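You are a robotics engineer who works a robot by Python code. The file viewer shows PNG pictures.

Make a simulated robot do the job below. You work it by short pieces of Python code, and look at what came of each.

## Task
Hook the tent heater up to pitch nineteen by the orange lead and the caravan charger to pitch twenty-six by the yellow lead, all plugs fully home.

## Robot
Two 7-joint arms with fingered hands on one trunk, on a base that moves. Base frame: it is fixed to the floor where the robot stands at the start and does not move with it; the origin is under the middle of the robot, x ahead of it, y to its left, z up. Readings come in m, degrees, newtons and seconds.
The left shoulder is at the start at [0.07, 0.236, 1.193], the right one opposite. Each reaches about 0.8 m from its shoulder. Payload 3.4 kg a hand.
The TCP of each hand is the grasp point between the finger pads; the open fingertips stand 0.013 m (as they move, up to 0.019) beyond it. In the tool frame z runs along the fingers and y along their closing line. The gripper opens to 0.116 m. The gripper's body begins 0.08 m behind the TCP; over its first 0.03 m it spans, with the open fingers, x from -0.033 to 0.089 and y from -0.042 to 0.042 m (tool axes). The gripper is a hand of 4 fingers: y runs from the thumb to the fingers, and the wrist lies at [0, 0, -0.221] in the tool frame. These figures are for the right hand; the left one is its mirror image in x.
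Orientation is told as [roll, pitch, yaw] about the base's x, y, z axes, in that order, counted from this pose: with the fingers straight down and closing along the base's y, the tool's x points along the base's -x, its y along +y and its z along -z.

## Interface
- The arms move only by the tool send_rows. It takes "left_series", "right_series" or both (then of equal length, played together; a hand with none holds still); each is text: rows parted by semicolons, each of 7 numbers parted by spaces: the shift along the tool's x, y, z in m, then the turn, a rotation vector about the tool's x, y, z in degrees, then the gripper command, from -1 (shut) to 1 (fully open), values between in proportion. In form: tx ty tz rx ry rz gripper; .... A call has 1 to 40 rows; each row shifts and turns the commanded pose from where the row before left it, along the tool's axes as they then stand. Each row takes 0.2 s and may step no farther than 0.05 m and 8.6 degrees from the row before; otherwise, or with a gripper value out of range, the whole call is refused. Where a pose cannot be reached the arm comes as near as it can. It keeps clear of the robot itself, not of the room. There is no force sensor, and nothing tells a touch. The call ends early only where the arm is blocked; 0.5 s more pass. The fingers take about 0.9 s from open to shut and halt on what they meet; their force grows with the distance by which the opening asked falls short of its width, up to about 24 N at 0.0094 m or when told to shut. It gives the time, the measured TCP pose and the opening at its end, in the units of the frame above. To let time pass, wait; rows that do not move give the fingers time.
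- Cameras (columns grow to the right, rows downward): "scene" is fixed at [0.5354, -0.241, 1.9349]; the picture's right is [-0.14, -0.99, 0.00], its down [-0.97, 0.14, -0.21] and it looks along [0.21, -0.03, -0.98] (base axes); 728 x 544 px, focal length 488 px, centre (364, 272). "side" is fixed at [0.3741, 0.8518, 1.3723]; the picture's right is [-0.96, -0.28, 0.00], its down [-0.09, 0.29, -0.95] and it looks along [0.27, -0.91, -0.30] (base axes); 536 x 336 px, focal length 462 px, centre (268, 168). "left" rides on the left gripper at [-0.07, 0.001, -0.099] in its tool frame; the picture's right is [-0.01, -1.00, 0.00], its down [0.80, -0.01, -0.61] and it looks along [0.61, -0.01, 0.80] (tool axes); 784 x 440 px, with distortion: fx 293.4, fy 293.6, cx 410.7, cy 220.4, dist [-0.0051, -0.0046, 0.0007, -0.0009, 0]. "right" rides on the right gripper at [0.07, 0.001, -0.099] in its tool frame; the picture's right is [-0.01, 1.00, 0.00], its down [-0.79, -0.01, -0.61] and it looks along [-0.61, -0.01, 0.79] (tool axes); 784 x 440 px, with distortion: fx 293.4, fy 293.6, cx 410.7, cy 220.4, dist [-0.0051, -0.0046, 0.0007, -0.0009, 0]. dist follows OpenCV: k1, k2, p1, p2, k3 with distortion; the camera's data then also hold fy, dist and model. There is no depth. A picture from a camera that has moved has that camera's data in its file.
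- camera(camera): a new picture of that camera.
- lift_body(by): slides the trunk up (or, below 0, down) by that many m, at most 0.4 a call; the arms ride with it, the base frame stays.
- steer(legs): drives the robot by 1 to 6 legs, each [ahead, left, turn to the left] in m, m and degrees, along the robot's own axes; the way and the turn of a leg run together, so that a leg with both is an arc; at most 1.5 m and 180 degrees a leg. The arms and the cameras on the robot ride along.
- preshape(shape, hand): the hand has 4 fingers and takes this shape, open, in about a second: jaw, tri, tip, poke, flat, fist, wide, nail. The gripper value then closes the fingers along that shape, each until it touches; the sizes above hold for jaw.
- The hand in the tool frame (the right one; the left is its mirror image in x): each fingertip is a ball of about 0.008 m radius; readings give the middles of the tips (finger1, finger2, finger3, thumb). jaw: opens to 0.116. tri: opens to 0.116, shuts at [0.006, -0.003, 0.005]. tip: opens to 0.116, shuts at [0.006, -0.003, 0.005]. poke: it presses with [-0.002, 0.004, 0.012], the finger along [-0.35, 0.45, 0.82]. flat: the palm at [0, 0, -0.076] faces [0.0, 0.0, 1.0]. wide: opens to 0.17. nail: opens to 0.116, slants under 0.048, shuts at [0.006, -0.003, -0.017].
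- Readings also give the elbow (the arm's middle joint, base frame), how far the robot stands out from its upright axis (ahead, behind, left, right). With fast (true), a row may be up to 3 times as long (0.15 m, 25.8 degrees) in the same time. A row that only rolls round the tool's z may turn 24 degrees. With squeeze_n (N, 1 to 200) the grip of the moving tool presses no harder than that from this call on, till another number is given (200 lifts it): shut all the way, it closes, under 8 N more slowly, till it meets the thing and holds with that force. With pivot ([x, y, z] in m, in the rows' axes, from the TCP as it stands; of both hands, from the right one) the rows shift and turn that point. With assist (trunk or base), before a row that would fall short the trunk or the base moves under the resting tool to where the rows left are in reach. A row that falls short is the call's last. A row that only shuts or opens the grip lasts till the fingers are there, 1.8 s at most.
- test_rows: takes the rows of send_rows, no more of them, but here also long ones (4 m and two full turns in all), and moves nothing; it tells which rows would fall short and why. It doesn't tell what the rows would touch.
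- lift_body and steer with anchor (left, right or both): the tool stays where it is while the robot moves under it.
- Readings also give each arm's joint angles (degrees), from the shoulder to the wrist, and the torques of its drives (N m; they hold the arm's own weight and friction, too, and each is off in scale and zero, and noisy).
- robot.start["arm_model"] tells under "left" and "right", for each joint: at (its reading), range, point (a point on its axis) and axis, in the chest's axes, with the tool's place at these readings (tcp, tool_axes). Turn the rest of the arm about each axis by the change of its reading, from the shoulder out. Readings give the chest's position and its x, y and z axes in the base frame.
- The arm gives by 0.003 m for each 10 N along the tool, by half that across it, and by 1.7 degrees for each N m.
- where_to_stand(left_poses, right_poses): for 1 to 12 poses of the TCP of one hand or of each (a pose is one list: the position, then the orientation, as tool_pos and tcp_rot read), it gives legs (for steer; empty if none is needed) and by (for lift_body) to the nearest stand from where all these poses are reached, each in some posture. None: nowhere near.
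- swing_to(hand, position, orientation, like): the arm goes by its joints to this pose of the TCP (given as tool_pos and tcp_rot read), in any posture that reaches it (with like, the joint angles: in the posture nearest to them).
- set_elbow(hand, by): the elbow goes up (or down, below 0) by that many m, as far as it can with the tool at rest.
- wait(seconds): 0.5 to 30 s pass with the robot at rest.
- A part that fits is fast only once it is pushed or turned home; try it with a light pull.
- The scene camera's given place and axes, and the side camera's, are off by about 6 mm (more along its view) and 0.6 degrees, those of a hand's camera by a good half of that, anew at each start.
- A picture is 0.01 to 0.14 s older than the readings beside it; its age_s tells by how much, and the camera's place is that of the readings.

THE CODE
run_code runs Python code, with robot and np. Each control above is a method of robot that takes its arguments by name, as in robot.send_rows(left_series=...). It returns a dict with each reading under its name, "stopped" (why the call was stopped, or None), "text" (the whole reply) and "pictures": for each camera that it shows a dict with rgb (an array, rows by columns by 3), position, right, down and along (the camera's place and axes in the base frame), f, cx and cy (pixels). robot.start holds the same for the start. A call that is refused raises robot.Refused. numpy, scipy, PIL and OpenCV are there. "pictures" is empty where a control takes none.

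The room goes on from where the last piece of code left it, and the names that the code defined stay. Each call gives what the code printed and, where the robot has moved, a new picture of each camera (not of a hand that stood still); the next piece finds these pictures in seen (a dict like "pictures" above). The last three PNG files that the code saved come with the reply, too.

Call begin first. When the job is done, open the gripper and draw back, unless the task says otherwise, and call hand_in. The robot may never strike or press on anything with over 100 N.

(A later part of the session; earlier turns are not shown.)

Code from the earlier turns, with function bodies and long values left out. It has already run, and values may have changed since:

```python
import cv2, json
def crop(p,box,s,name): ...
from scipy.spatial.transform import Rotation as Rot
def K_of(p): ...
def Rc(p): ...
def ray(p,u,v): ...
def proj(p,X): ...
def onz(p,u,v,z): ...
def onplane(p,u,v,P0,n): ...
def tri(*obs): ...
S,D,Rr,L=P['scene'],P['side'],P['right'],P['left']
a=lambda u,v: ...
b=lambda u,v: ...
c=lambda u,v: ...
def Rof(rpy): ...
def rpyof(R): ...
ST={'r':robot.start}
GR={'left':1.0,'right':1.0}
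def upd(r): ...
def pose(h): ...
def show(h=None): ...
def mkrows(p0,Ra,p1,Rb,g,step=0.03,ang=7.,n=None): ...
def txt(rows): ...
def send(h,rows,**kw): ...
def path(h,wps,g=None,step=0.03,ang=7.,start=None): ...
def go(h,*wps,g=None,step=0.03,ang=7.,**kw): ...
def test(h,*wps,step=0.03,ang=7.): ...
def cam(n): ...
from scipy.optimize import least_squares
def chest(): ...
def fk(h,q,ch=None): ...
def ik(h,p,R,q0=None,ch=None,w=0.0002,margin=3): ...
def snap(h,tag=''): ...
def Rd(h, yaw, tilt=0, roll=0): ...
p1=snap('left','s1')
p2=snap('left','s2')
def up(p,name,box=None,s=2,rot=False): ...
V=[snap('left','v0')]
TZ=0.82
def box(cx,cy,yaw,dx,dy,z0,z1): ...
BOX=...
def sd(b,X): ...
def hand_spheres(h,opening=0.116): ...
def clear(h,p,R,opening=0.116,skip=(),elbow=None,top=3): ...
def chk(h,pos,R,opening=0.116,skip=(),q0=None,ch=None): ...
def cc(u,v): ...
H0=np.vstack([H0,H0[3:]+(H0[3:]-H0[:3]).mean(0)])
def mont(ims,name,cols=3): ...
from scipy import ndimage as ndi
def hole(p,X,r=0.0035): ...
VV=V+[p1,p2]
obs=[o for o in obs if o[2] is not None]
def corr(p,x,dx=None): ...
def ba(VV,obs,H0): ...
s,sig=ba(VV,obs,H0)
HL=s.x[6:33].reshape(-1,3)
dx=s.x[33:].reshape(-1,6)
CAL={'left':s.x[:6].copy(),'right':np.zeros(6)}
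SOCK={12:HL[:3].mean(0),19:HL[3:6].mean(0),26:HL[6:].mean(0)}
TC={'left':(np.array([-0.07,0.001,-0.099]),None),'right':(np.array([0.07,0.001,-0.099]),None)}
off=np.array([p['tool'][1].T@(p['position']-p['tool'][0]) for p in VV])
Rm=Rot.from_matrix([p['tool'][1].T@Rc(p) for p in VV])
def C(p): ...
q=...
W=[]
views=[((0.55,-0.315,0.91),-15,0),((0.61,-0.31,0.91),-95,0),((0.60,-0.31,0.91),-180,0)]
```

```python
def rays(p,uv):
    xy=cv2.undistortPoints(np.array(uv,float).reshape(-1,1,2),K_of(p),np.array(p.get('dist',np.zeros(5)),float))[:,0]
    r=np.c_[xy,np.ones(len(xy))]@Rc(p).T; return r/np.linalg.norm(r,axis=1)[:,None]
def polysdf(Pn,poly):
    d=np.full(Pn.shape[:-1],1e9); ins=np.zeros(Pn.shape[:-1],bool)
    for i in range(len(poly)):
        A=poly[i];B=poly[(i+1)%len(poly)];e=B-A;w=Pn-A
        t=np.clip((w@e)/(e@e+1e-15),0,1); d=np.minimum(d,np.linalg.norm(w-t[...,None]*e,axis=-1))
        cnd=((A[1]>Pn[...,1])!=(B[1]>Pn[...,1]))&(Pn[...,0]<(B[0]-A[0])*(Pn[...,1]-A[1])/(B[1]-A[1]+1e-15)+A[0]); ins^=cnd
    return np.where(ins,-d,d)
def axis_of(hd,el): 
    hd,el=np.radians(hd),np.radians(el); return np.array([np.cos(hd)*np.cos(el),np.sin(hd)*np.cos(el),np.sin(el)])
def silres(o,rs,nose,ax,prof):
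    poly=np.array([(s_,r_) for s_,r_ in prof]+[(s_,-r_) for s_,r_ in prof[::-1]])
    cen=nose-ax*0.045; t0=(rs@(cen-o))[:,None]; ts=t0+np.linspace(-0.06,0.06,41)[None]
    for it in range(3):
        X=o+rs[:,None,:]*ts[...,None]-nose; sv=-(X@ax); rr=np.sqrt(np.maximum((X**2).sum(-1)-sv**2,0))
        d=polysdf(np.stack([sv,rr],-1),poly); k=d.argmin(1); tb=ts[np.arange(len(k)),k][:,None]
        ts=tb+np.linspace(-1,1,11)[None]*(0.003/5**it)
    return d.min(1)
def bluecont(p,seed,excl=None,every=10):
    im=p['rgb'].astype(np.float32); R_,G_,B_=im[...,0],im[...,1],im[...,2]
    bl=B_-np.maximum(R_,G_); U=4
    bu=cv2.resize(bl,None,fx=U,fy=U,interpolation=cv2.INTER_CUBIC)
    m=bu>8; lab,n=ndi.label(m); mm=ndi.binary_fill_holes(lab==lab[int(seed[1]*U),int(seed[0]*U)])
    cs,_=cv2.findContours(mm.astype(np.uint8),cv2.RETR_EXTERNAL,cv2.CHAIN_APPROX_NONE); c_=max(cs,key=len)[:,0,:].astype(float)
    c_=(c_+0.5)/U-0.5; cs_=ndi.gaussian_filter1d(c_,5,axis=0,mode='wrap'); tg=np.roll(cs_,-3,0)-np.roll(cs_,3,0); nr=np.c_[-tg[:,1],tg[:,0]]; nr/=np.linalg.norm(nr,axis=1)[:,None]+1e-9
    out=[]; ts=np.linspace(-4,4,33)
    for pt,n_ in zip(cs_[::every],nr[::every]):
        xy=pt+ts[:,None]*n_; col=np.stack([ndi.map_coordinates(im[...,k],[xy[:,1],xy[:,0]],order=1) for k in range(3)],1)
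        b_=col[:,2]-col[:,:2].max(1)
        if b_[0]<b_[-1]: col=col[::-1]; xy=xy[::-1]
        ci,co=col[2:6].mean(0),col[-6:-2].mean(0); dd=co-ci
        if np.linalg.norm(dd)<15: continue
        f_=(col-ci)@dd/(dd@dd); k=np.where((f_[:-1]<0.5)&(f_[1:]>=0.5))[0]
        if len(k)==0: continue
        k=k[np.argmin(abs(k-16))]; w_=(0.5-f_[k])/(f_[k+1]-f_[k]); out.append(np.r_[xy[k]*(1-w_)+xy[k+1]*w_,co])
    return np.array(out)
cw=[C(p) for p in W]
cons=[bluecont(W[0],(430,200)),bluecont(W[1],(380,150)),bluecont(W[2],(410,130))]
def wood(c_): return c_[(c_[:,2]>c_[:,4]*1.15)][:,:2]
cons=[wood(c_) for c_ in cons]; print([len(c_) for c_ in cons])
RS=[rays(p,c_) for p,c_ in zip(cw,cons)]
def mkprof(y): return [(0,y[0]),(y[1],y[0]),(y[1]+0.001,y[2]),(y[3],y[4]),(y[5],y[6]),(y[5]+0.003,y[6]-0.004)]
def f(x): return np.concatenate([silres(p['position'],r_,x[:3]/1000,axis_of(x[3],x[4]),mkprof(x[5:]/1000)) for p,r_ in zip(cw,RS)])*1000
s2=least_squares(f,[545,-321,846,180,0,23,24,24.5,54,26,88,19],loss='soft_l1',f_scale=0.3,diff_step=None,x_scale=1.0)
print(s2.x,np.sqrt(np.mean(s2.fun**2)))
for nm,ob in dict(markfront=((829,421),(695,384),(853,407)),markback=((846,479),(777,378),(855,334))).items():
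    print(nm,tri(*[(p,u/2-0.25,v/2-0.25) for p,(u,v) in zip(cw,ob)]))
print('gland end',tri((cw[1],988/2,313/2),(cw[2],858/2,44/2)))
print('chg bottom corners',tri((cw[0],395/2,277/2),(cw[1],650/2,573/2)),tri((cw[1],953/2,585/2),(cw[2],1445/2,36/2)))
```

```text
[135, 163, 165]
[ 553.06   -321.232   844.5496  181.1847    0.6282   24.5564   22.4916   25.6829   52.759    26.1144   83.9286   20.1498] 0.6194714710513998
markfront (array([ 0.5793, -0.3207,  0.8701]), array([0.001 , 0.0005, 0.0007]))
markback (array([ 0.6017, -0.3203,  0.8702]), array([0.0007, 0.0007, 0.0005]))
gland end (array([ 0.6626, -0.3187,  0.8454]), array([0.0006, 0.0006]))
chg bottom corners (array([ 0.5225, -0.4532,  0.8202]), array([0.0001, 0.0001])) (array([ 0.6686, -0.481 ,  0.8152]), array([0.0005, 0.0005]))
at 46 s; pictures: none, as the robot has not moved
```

```python
go('left',((0.62,-0.22,0.96),Rd('left',-180,0)))
r=upd(robot.lift_body(by=0.07)); show()
views=[((0.66,-0.70,1.07),10,15),((0.76,-0.68,1.10),50,0),((0.785,-0.629,1.08),85.4,0),((0.785,-0.629,0.97),85.4,0),((0.825,-0.75,0.97),85.4,0)]
q=None
for pos,yaw,tilt in views: q=chk('right',pos,Rd('right',yaw,tilt),q0=q)
_=test('right',*[(pos,Rd('right',yaw,tilt)) for pos,yaw,tilt in views])
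```

```text
left [0.6206, -0.2206, 1.0285] [-0.2, -0.2, -0.1] open 0.116 jaw q [116.2, 65.0, -119.3, 129.1, -84.9, 79.0, -24.4] elbow [0.4695, 0.0393, 1.3053] tau [10.46, -2.22, 5.2, -0.9, 0.06, 0.1, 0.01]
right [0.5944, -0.7286, 1.1379] [0.1, 0.2, -4.9] open 0.1158 jaw q [67.4, 66.3, -44.6, 120.3, -85.3, 115.6, 141.4] elbow [0.3828, -0.9064, 1.2281] tau [9.62, 2.18, 6.52, 0.04, 0.17, 0.04, 0.06]
t 48.8 base [0.2292, -0.4153, -4.9] chest [0.2321, -0.413, 1.2567]
[ 0.66 -0.7   1.07] [  59.   66.  -51.  122. -104.   93.  125.] 0.0 0.0 el [ 0.38 -0.9   1.21] [(0.065, 'heater', 'tip'), (0.108, 'charger', 'tip'), (0.217, 'roof', 'tip')]
[ 0.76 -0.68  1.1 ] [  79.   36.  -62.   77. -104.  109.   72.] 0.0 0.0 el [ 0.5  -0.81  1.23] [(0.071, 'heater', 'tip'), (0.12, 'roof', 'tip'), (0.139, 'pillar', 'tip')]
[ 0.785 -0.629  1.08 ] [  81.   26.  -66.   69. -105.  105.   39.] 0.0 0.0 el [ 0.53 -0.77  1.23] [(0.033, 'roof', 'fing'), (0.051, 'heater', 'tip'), (0.054, 'pillar', 'tip')]
[ 0.785 -0.629  0.97 ] [  71.   27.  -70.   68. -110.   93.   38.] 0.0 0.0 el [ 0.52 -0.77  1.18] [(-0.014, 'heater', 'fing'), (0.048, 'pillar', 'fing'), (0.055, 'roof', 'fing')]
[ 0.825 -0.75   0.97 ] [  76.   26.  -69.   42. -109.   90.   14.] 0.0 0.0 el [ 0.52 -0.77  1.2 ] [(-0.003, 'heater', 'fing'), (0.123, 'roof', 'palm'), (0.132, 'charger', 'tip')]
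26 rows: every row is in reach
right fingertips at the last pose, as now bent (base frame): [[0.757, -0.763, 0.966], [0.76, -0.726, 0.966], [0.892, -0.736, 0.967], [0.889, -0.774, 0.967]]
at 49 s; pictures: scene, right, left, side
```

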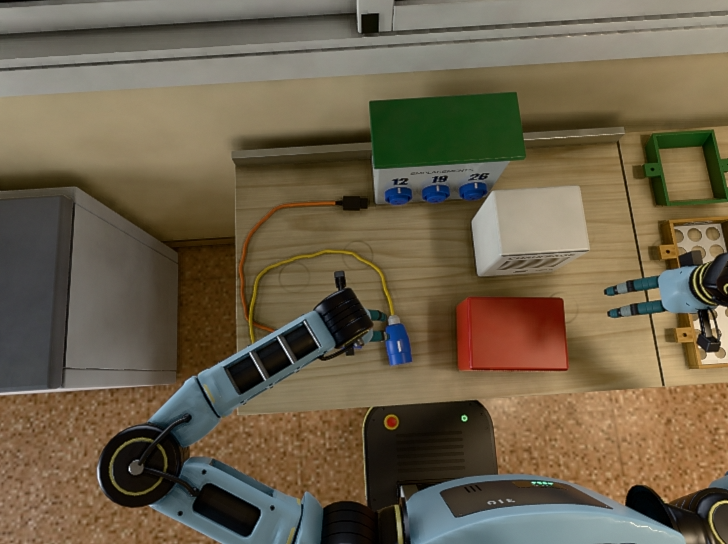

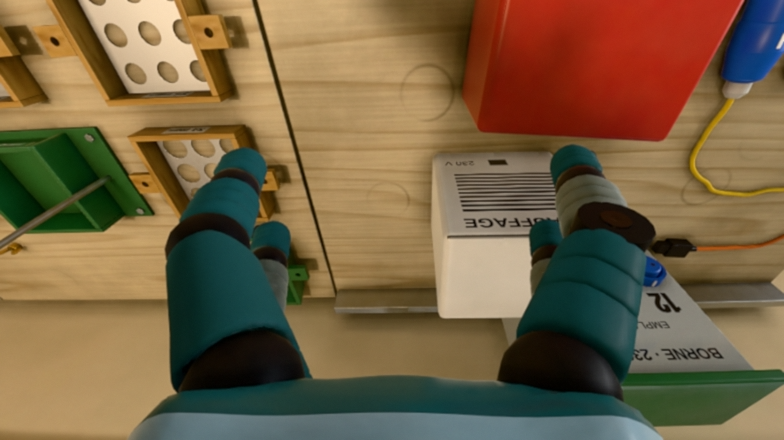

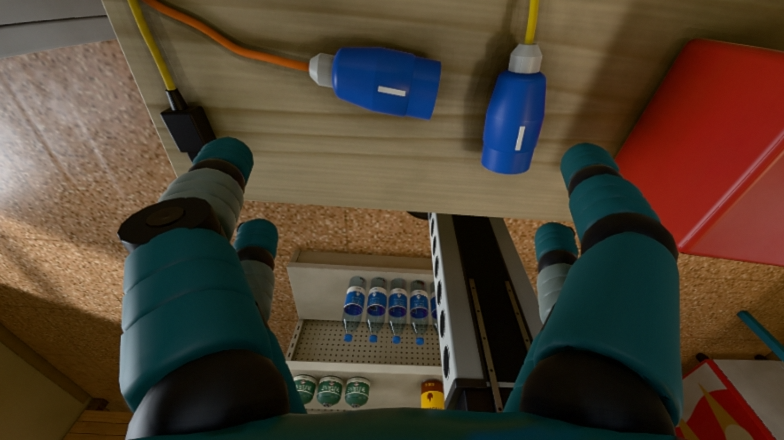

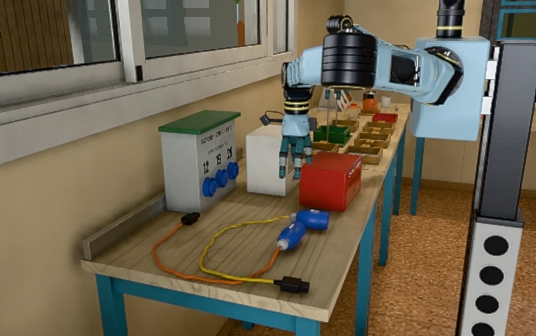

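```python
U=[snap('right','u0')]
go('right',((0.66,-0.66,1.07),Rd('right',5,15))); U.append(snap('right','u1'))
go('right',((0.76,-0.68,1.10),Rd('right',50,0))); U.append(snap('right','u2'))
go('right',((0.78,-0.68,1.10),Rd('right',85.4,0)))
r=upd(robot.preshape(shape='wide',hand='right')); print(r['right_fingertips']); show('right')
U.append(snap('right','u3'))
for i,n in enumerate('abc'): up(U[i+1],n+'.png',s=2)
```

```text
[[0.0188, 0.0941, -0.0127], [-0.0189, 0.0943, -0.0128], [-0.0187, -0.0939, -0.013], [0.0197, -0.0943, -0.0129]]
right [0.7811, -0.6802, 1.1015] [-0.3, 0.1, 85.3] open 0.1701 wide q [85.3, 33.9, -69.8, 71.2, -99.9, 105.1, 35.0] elbow [0.5093, -0.8064, 1.2495] tau [15.94, 0.47, 6.85, 1.05, 0.07, -0.01, -0.02]
t 55.3 base [0.2292, -0.4153, -4.9] chest [0.233, -0.4128, 1.2594]
at 55 s; pictures: scene, right, side, a.png, b.png, c.png
```

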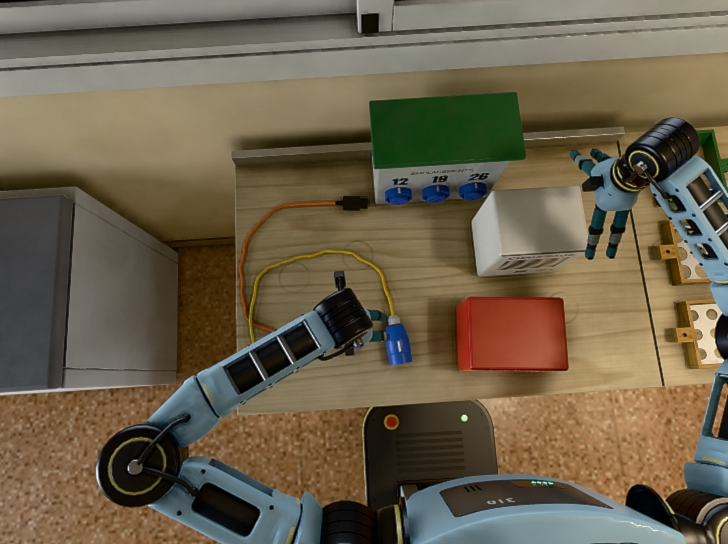

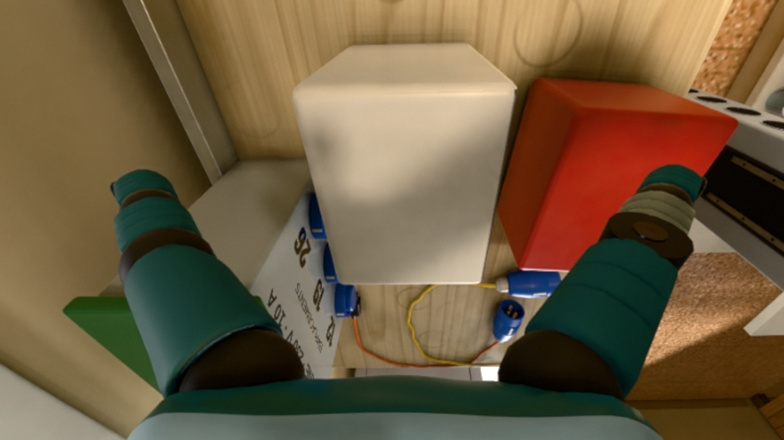

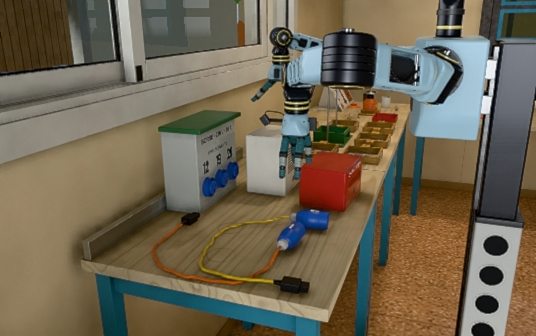

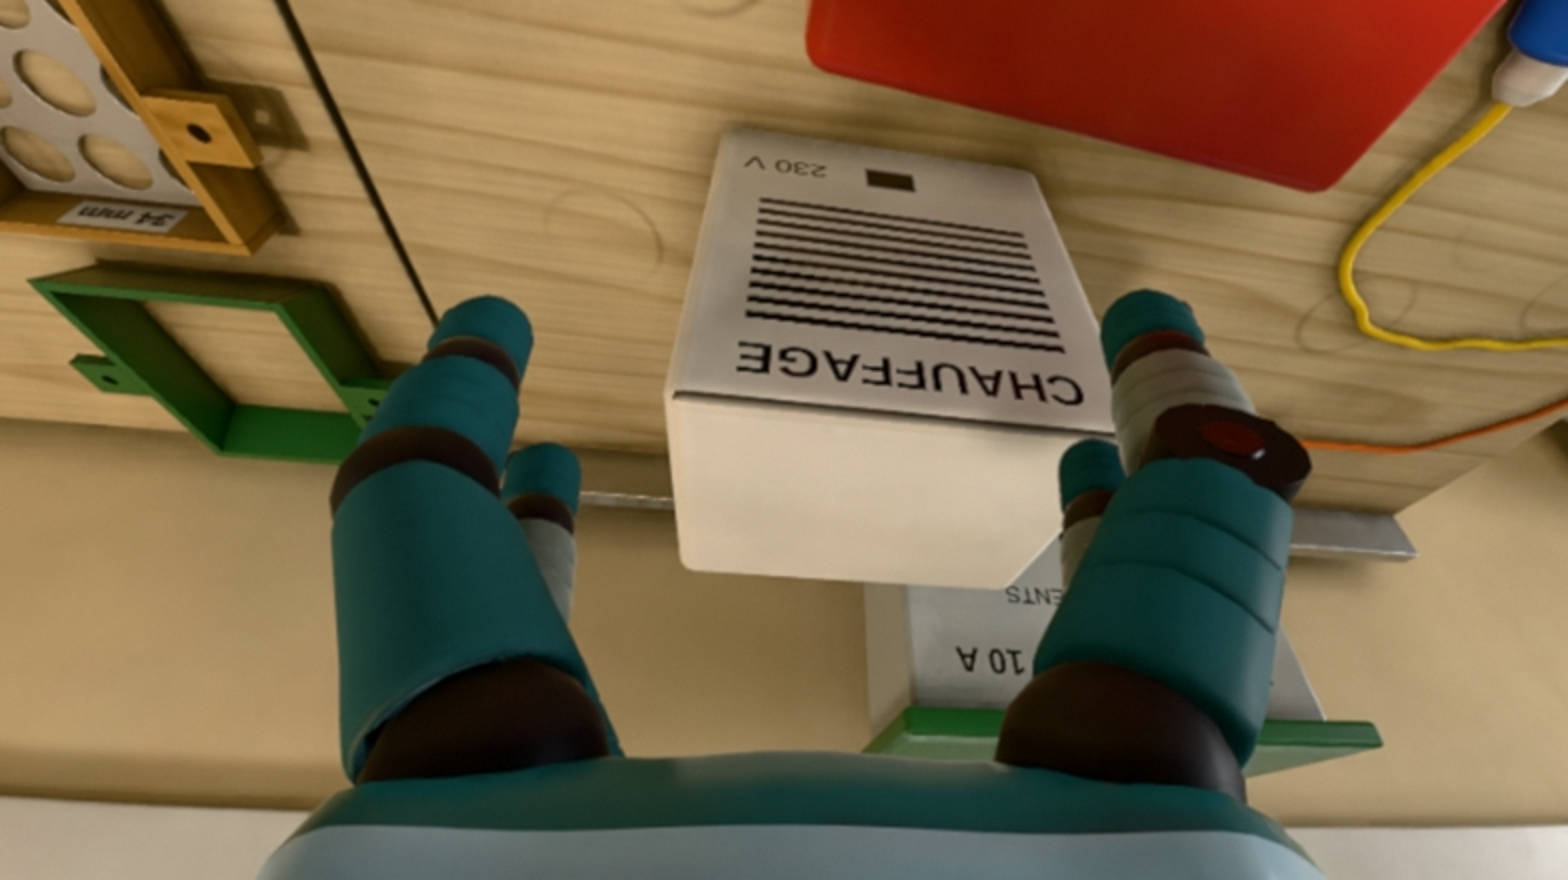

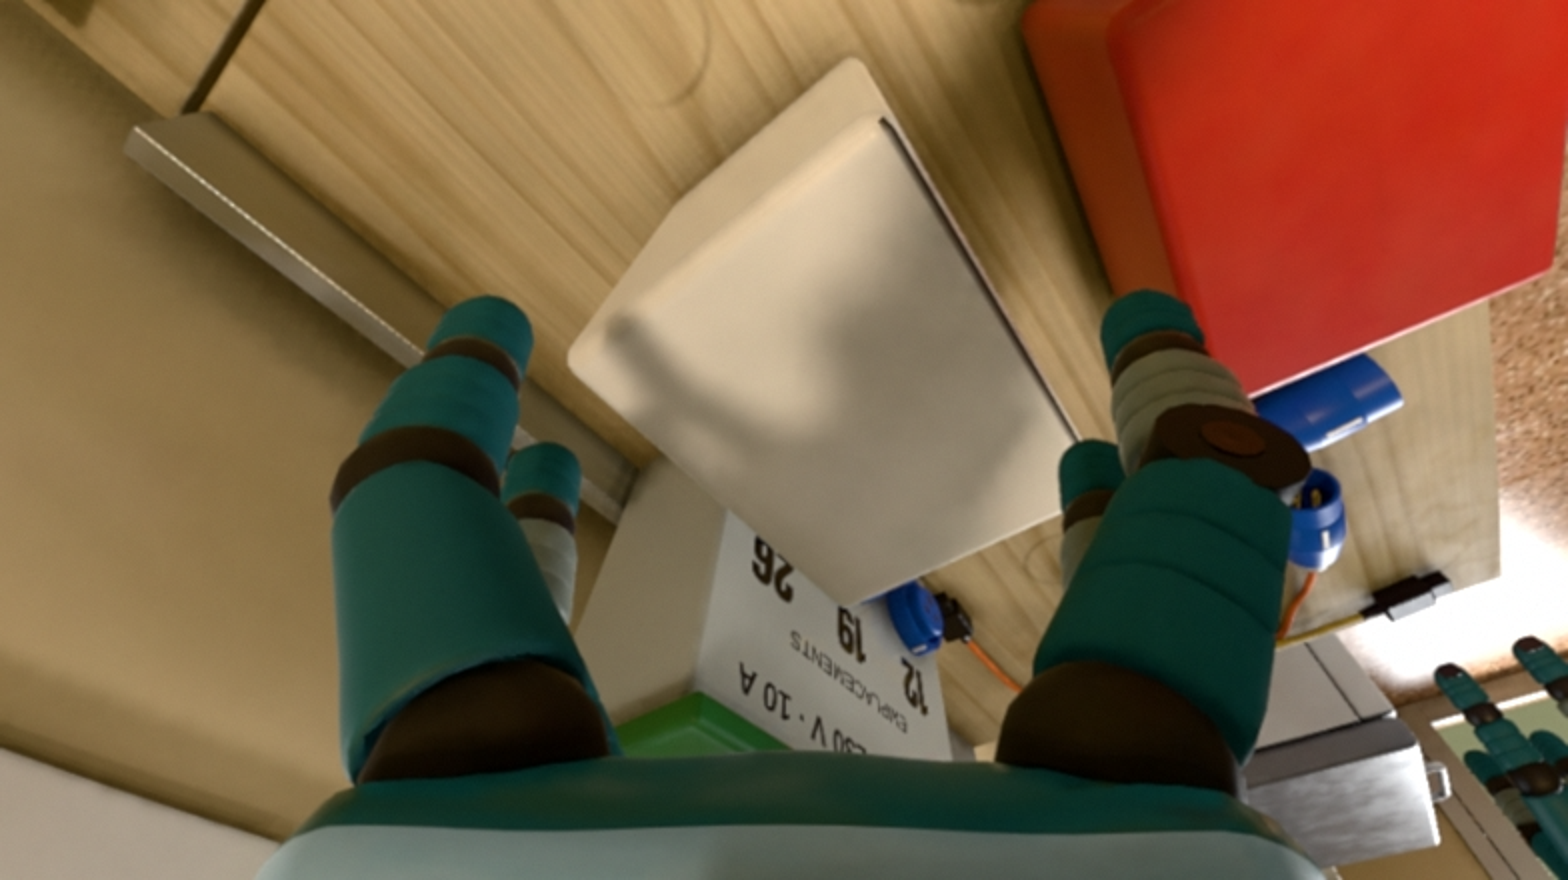

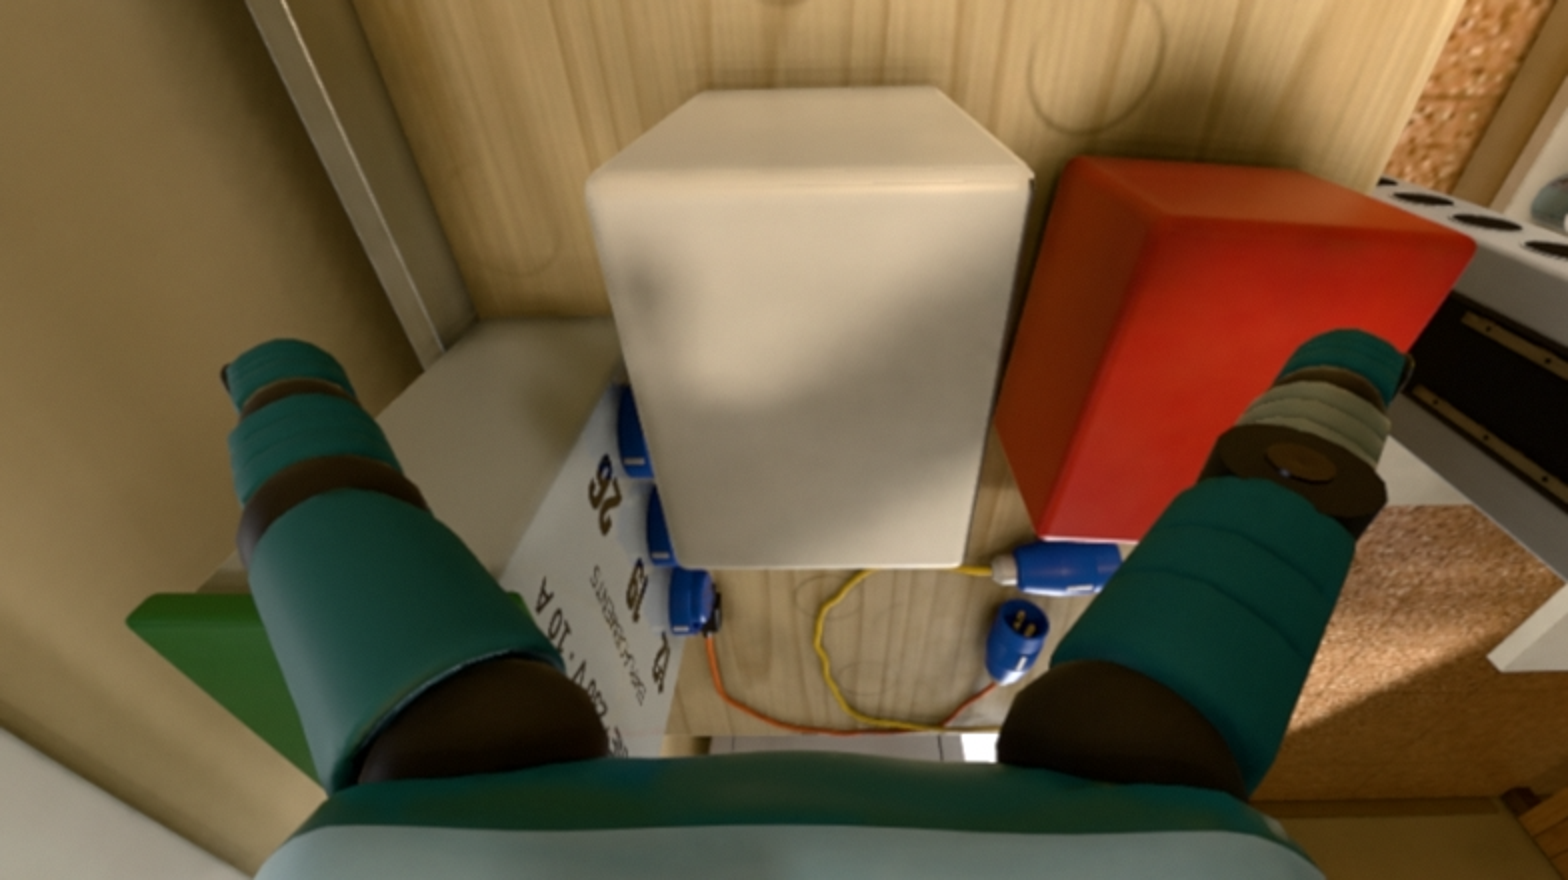

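```python
h2=lambda p,u,v:(p,u/2-0.25,v/2-0.25)
print('top FR',tri(h2(U[1],668,392),h2(U[2],884,113),h2(U[3],1034,174)))
print('top BR',tri(h2(U[1],682,568),h2(U[2],564,360),h2(U[3],585,183)))
print('top BL',tri(h2(U[1],1008,588),h2(U[2],846,607),h2(U[3],677,568)))
print('bot FR',tri(h2(U[1],724,127),h2(U[2],855,54),h2(U[3],938,86)))
print('top FL',onz(*h2(U[3],963,566),1.014))
print('roof FR',tri(h2(U[1],908,708),h2(U[2],698,692)))
print('chg BR top',tri(h2(U[1],808,66),h2(U[3],1158,222)))
```

```text
top FR (array([ 0.7176, -0.7036,  1.0149]), array([0.0019, 0.0009, 0.001 ]))
top BR (array([ 0.8488, -0.7139,  1.0163]), array([0.0013, 0.0002, 0.0014]))
top BL (array([ 0.8633, -0.5404,  1.0141]), array([0.0007, 0.0012, 0.0009]))
bot FR (array([ 0.7163, -0.7047,  0.8253]), array([0.0007, 0.0009, 0.0003]))
top FL [ 0.7294 -0.5303  1.014 ]
roof FR (array([ 0.8979, -0.5942,  1.0689]), array([0., 0.]))
chg BR top (array([ 0.6413, -0.6626,  0.9458]), array([0.0013, 0.0013]))
at 55 s; pictures: none, as the robot has not moved
```

```python
BOX['heater']=box(0.7898,-0.622,-4.3,0.133,0.174,TZ,1.015); HEAT0=(0.7898,-0.622,-4.3)
chk('left',(0.75,-0.38,1.03),Rd('left',-88,40))
go('left',((0.68,-0.28,1.04),Rd('left',-130,10)),((0.75,-0.38,1.03),Rd('left',-88,40)))
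r=go('right',((0.785,-0.66,1.06),Rd('right',85.7,0)),g=0.565); r=send('right',[[0]*6+[0.565]]*2); print(r['right_fingertips']); show()
p=snap('left'); up(p,'a.png',box=(230,150,580,420),s=3.5,rot=True)
```

```text
[ 0.75 -0.38  1.03] [  99.   45. -113.   95.  -52.   44.   37.] 0.0 0.0 el [ 0.54 -0.02  1.28] [(0.077, 'roof', 'fing'), (0.095, 'pillar', 'fing'), (0.115, 'charger', 'tip')]
[[0.0187, 0.0745, -0.001], [-0.0194, 0.074, 0.0007], [-0.0184, -0.0744, -0.0003], [0.0189, -0.0737, 0.0]]
left [0.75, -0.3796, 1.0297] [0.2, 39.8, 91.9] open 0.116 jaw q [97.4, 46.5, -109.8, 95.6, -54.7, 45.6, 37.9] elbow [0.5386, -0.0233, 1.2801] tau [14.92, -0.49, 6.12, -0.75, 0.2, -0.24, -0.01]
right [0.785, -0.6618, 1.0614] [0.1, -0.2, 85.7] open 0.1331 wide q [81.5, 32.0, -71.3, 71.4, -101.4, 100.7, 36.4] elbow [0.5118, -0.7969, 1.2303] tau [15.83, 1.07, 6.77, 1.16, -0.01, -0.04, -0.06]
t 61.2 base [0.2292, -0.4153, -4.9] chest [0.2342, -0.4132, 1.2594]
at 61 s; pictures: scene, right, left, side, a.png
```

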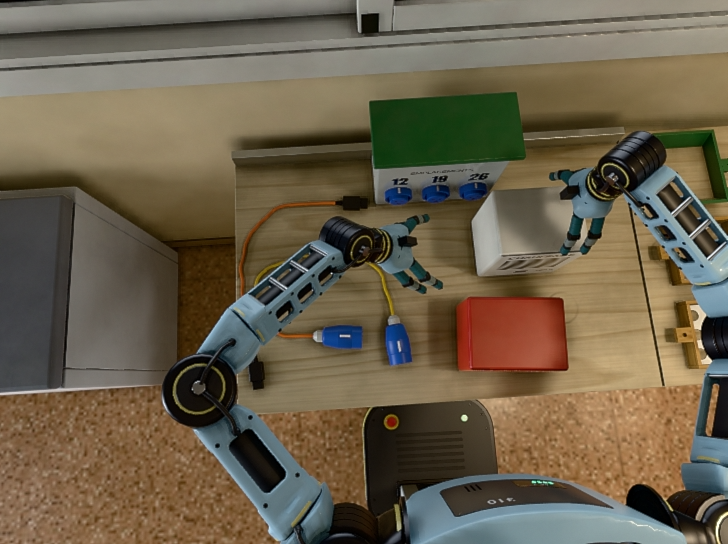

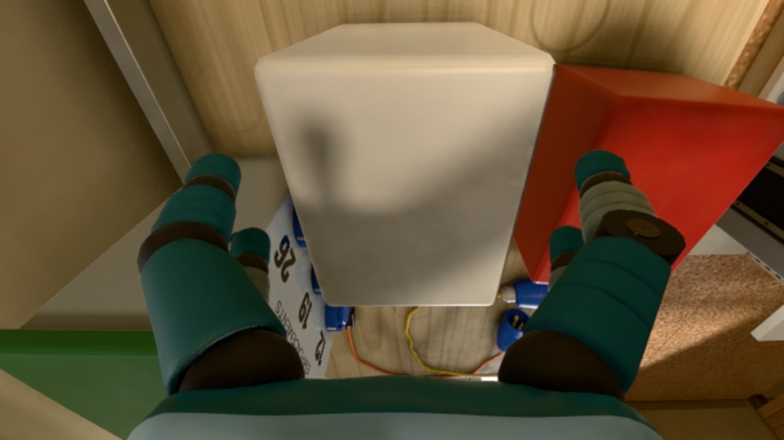

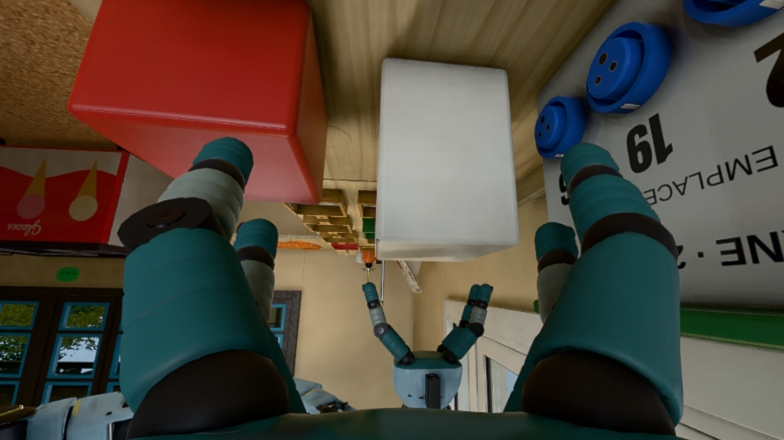

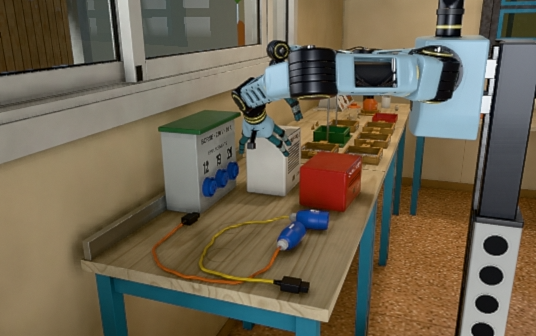

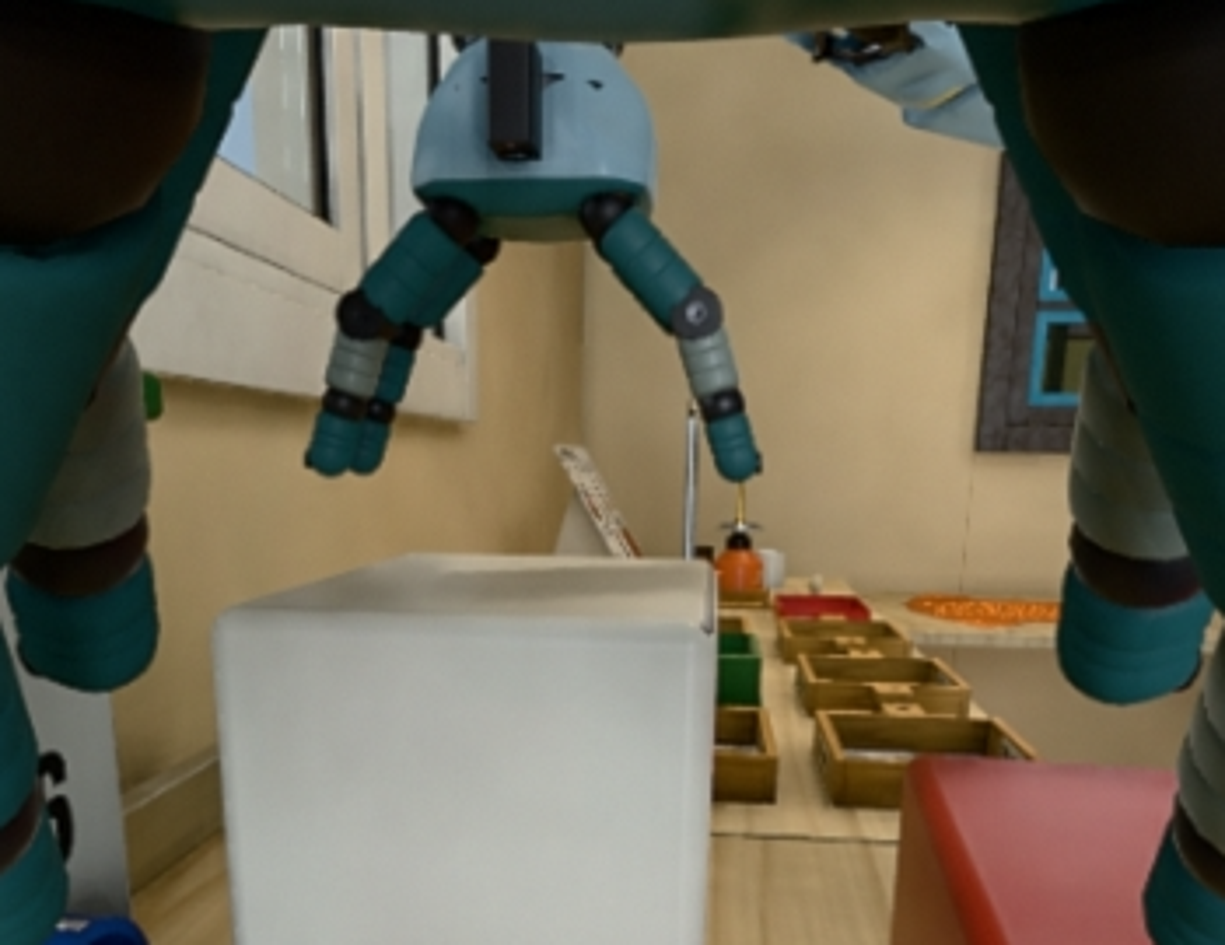

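```python
go('right',((0.74,-0.72,1.09),Rd('right',70,0)),((0.60,-0.76,1.06),Rd('right',25,10)))
upd(robot.preshape(shape='jaw',hand='right')); GR['right']=1.0
hd=-4.3; ex=axis_of(hd,0); ey=np.array([-ex[1],ex[0],0]); ez=np.array([0,0,1.])
hc=np.array([0.7898,-0.622,0]); Rp=Rd('left',hd-90,35)
def gof(o,mx=0.116): return 2*o/mx-1
pre=hc+ey*(0.087+0.05)+ez*0.865
for d in (0,0.025,0.155): chk('left',pre-ey*d,Rp,opening=0.07,skip=('heater',) if d>0.1 else ())
r=go('left',(pre+ez*0.08+ey*0.03,Rp),(pre,Rp),g=gof(0.07)); show(); print(r['left_fingertips'])
```

```text
[ 0.8   -0.485  0.865] [  72.    6. -105.   39.  -51.   50.   15.] 0.0 0.0 el [ 0.58 -0.2   1.17] [(0.021, 'table', 'tip'), (0.023, 'heater', 'tip'), (0.036, 'socks', 'fing')]
[ 0.798 -0.51   0.865] [  72.    1. -105.   33.  -50.   51.   15.] 0.0 0.0 el [ 0.57 -0.23  1.17] [(-0.002, 'heater', 'tip'), (0.021, 'table', 'tip'), (0.036, 'socks', 'fing')]
[ 0.788 -0.64   0.865] [ 66. -20. -90.  15. -71.  47.  22.] 0.0227 5.5 el [ 0.53 -0.32  1.16] [(0.021, 'table', 'tip'), (0.04, 'roof', 'wrist'), (0.048, 'socks', 'fing')]
left [0.8013, -0.4823, 0.8655] [0.1, 35.0, 85.8] open 0.0708 jaw q [72.9, 8.2, -104.9, 42.1, -51.8, 49.6, 16.0] elbow [0.5806, -0.1952, 1.1678] tau [18.44, -0.13, 4.09, -0.3, 0.24, -0.03, -0.05]
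right [0.5982, -0.7614, 1.058] [-0.1, -10.1, 25.4] open 0.1158 jaw q [65.3, 86.9, -61.3, 127.7, -90.6, 84.0, 100.3] elbow [0.2992, -0.9284, 1.2572] tau [6.46, 3.67, 7.04, 0.19, -0.05, -0.2, -0.03]
t 67.6 base [0.2292, -0.4153, -4.9] chest [0.232, -0.4153, 1.2594]
[[-0.0186, 0.0434, 0.0048], [0.0192, 0.0433, 0.0047], [0.019, -0.0431, 0.0061], [-0.0191, -0.0431, 0.0042]]
at 68 s; pictures: scene, right, left, side
```

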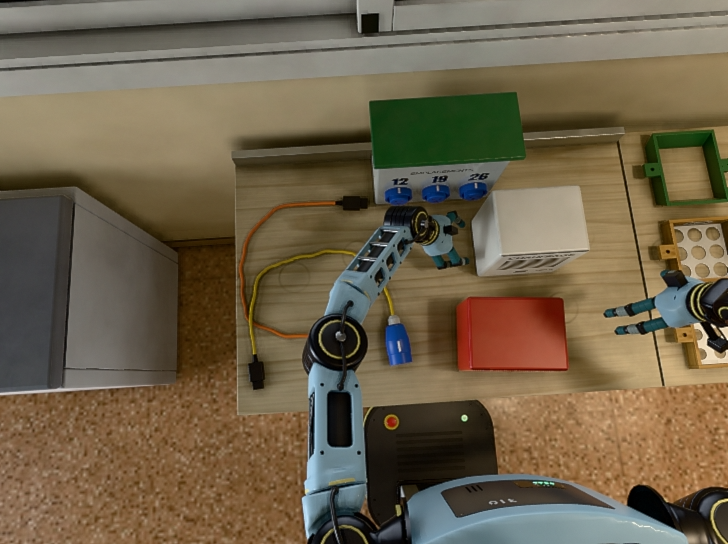

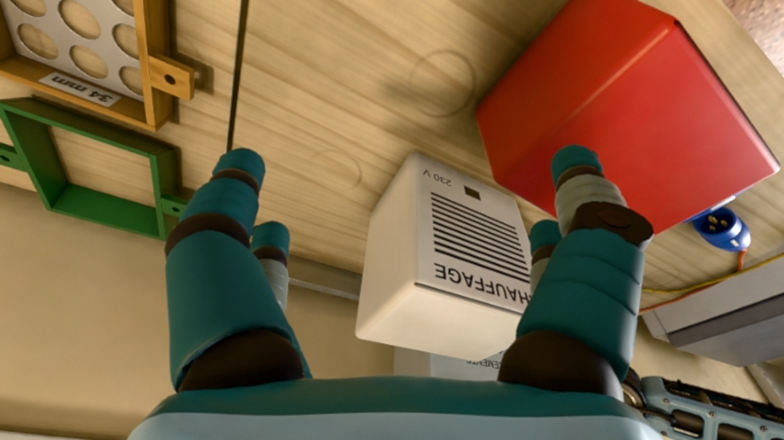

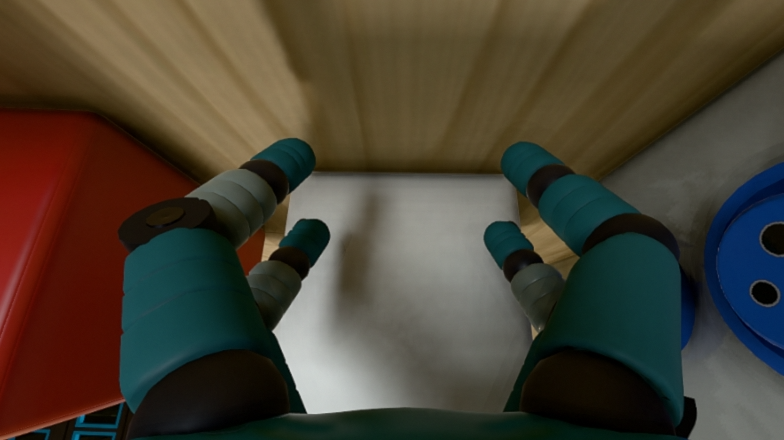

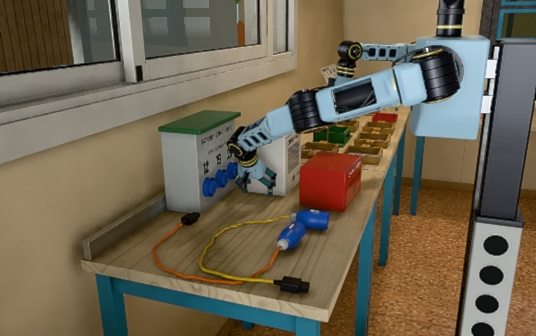

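```python
upd(robot.lift_body(by=-0.06,anchor='both')); upd(robot.steer(legs=[[0.0,-0.09,0]],anchor='left')); show()
def jac(h,q=None):
    q=np.array(ST['r'][h+'_joint angles'] if q is None else q,float); p0,Ra,_=fk(h,q); J=np.zeros((6,7))
    for i in range(7):
        d=q.copy(); d[i]+=0.01; pp,RR,_=fk(h,d); J[:3,i]=(pp-p0)/np.radians(0.01); J[3:,i]=Rot.from_matrix(RR@Ra.T).as_rotvec()/np.radians(0.01)
    return J
def tau(h): return np.array(ST['r'][h+'_joint torques'])
def force(h,t0):
    J=jac(h)[:3]; w=np.array([1,1,1,1,3,3,3.]); return np.linalg.lstsq((J.T)*w[:,None],(tau(h)-t0)*w,rcond=None)[0]
go('left',(pre-ey*0.015,Rp)); t0=tau('left'); show('left')
go('left',(pre-ey*0.033,Rp),step=0.005); show('left'); print('F',force('left',t0))
sc=cam('scene'); up(sc,'a.png',box=(400,150,640,400),s=4); up(S,'b.png',box=(400,150,640,400),s=4)
```

```text
left [0.8, -0.4809, 0.8649] [0.1, 35.0, 85.8] open 0.0708 jaw q [81.9, 27.1, -106.7, 61.5, -50.5, 52.4, 17.1] elbow [0.5685, -0.1938, 1.157] tau [18.31, -0.34, 5.18, -0.82, 0.28, -0.06, -0.03]
right [0.5928, -0.8496, 1.0576] [-0.1, -10.1, 25.4] open 0.1158 jaw q [78.7, 85.1, -63.2, 125.5, -83.8, 93.1, 100.5] elbow [0.2987, -1.018, 1.2026] tau [6.29, 2.11, 6.45, -0.22, -0.03, -0.19, -0.01]
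t 71.8 base [0.2211, -0.5036, -4.9] chest [0.2245, -0.5036, 1.2012]
left [0.7989, -0.4993, 0.8649] [0.1, 34.9, 85.7] open 0.0708 jaw q [81.8, 24.5, -106.8, 60.4, -50.9, 51.7, 18.7] elbow [0.5739, -0.2036, 1.1567] tau [18.02, -0.24, 4.99, -0.52, 0.19, -0.15, 0.04]
t 72.5 base [0.221, -0.5035, -4.9] chest [0.2241, -0.503, 1.2023]
left [0.8, -0.5157, 0.8654] [0.1, 35.0, 85.8] open 0.0708 jaw q [81.9, 22.0, -106.9, 59.4, -51.4, 51.2, 20.5] elbow [0.5771, -0.22, 1.1589] tau [18.61, -1.75, 5.79, 1.38, 0.68, -0.41, 0.04]
t 73.9 base [0.221, -0.5036, -4.9] chest [0.2254, -0.5014, 1.2013]
F [-0.5807 -3.1691  0.9413]
at 74 s; pictures: scene, right, left, side, a.png, b.png
```

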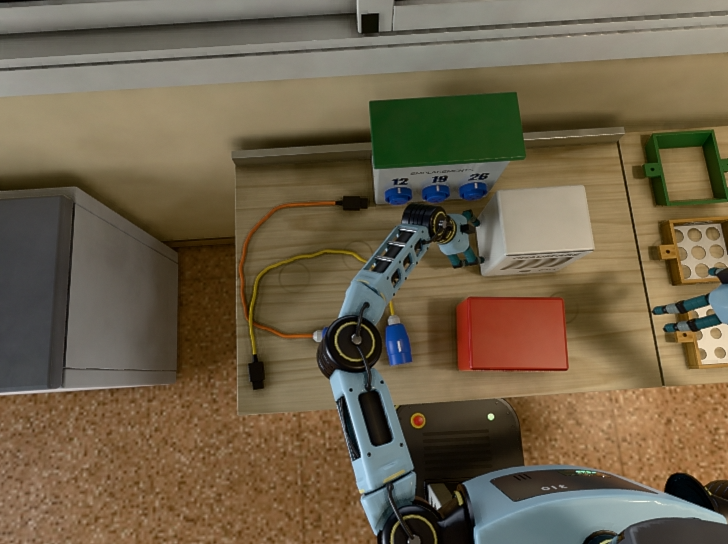

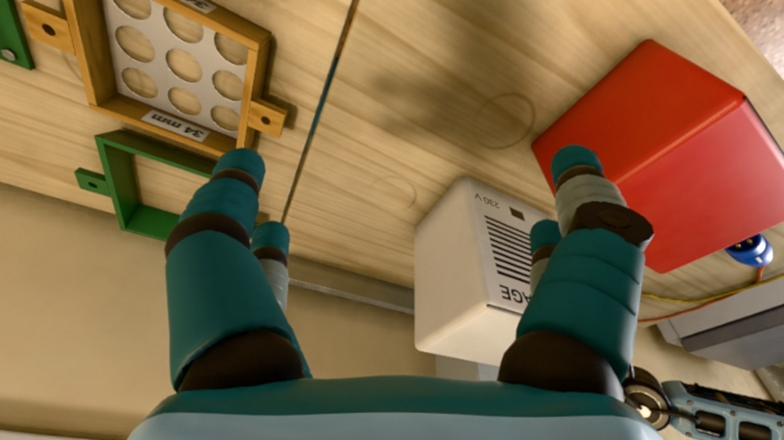

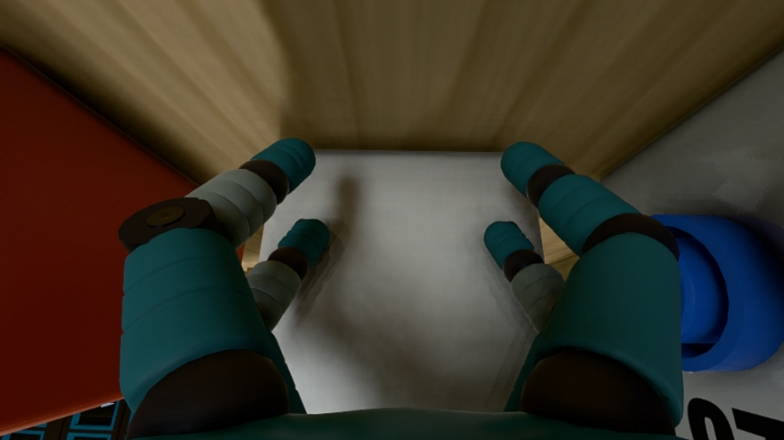

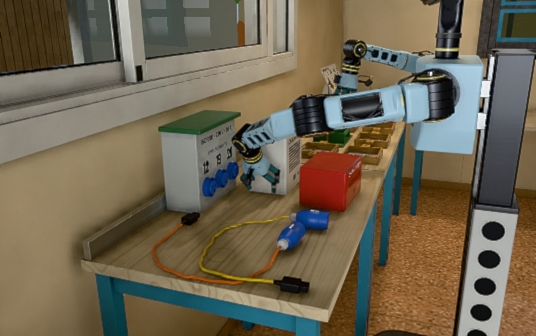

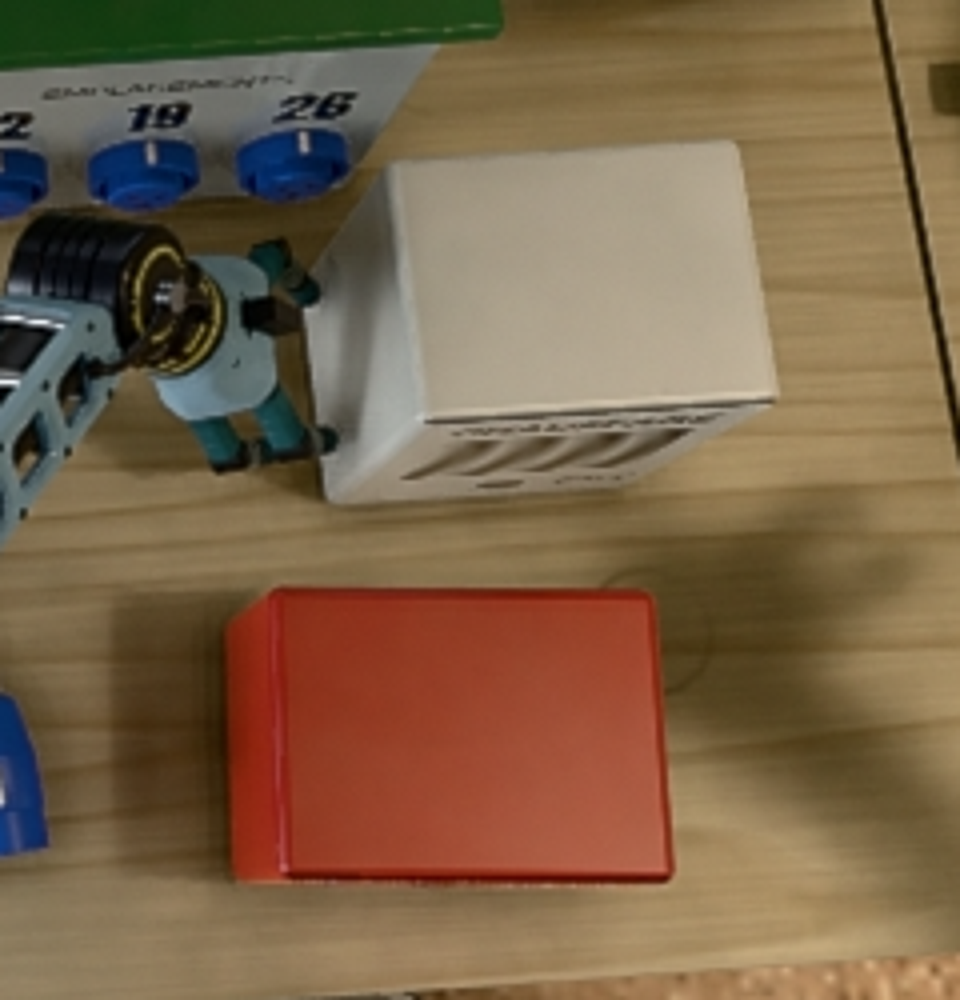

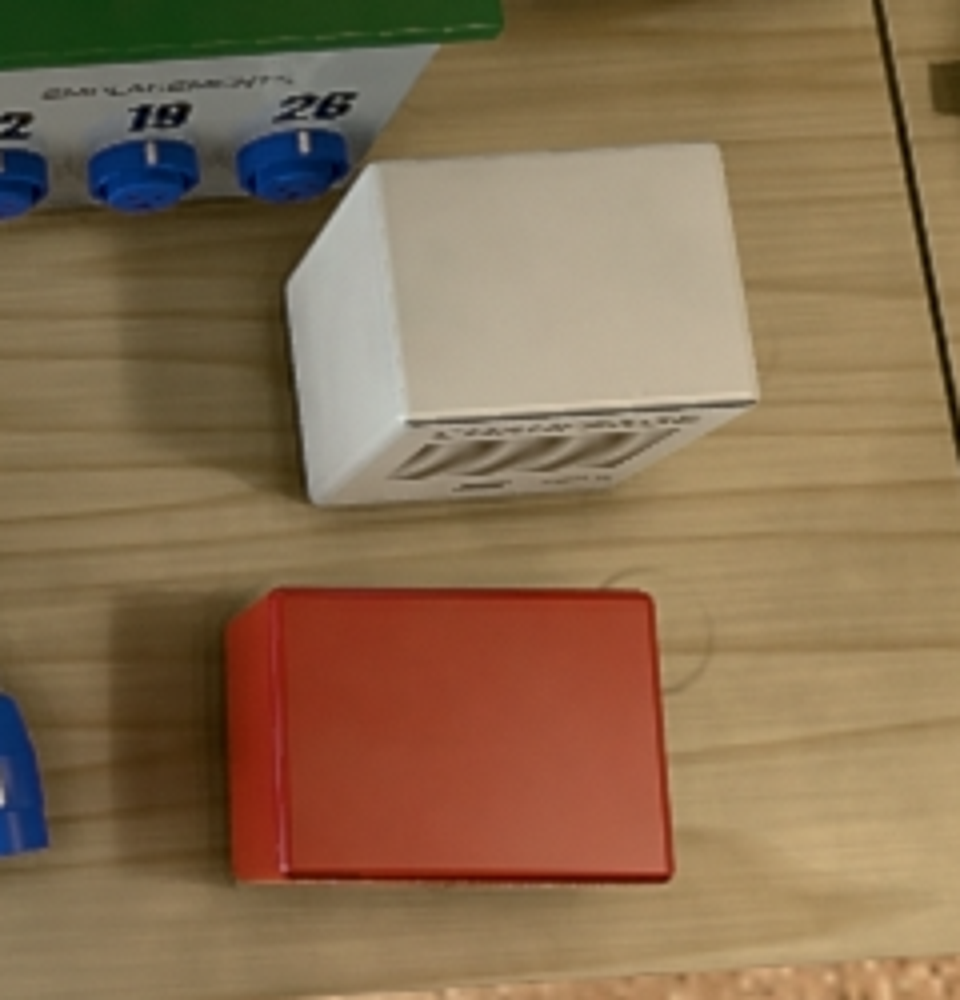

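```python
chk('left',pre-ey*0.153,Rp,opening=0.07,skip=('heater',))
go('left',(pre-ey*0.153,Rp),step=0.008); show('left'); print('F',force('left',t0))
go('left',(pre-ey*0.11,Rp),(pre-ey*0.06+ez*0.06-ex*0.02,Rd('left',-80,25)),g=gof(0.07))
show()
```

```text
[ 0.789 -0.638  0.865] [  79.   -1. -106.   38.  -51.   52.   24.] 0.0 0.0 el [ 0.57 -0.33  1.14] [(0.021, 'table', 'tip'), (0.04, 'roof', 'wrist'), (0.048, 'socks', 'fing')]
left [0.7899, -0.6402, 0.8653] [0.0, 35.0, 85.8] open 0.0702 jaw q [79.1, -0.6, -105.7, 39.8, -52.0, 51.6, 25.4] elbow [0.5752, -0.3268, 1.1425] tau [17.38, -3.21, 4.45, 0.91, 0.53, -0.51, 0.01]
t 77.7 base [0.221, -0.5036, -4.9] chest [0.2241, -0.5038, 1.2019]
F [ 0.119  -5.2828 -2.8059]
left [0.7722, -0.5459, 0.9255] [-0.5, 25.4, 99.9] open 0.0703 jaw q [101.9, 19.6, -120.7, 79.4, -59.9, 43.2, 60.4] elbow [0.5806, -0.2271, 1.239] tau [16.92, 0.01, 5.18, -2.3, 0.09, -0.24, -0.02]
right [0.592, -0.8508, 1.0584] [0.0, -10.1, 25.4] open 0.1158 jaw q [77.9, 84.9, -61.9, 125.3, -83.6, 93.6, 100.6] elbow [0.2983, -1.0172, 1.2025] tau [6.13, 1.14, 6.74, -0.2, -0.08, -0.16, 0.03]
t 79.2 base [0.221, -0.5036, -4.9] chest [0.2247, -0.5029, 1.198]
at 79 s; pictures: scene, left, side
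```

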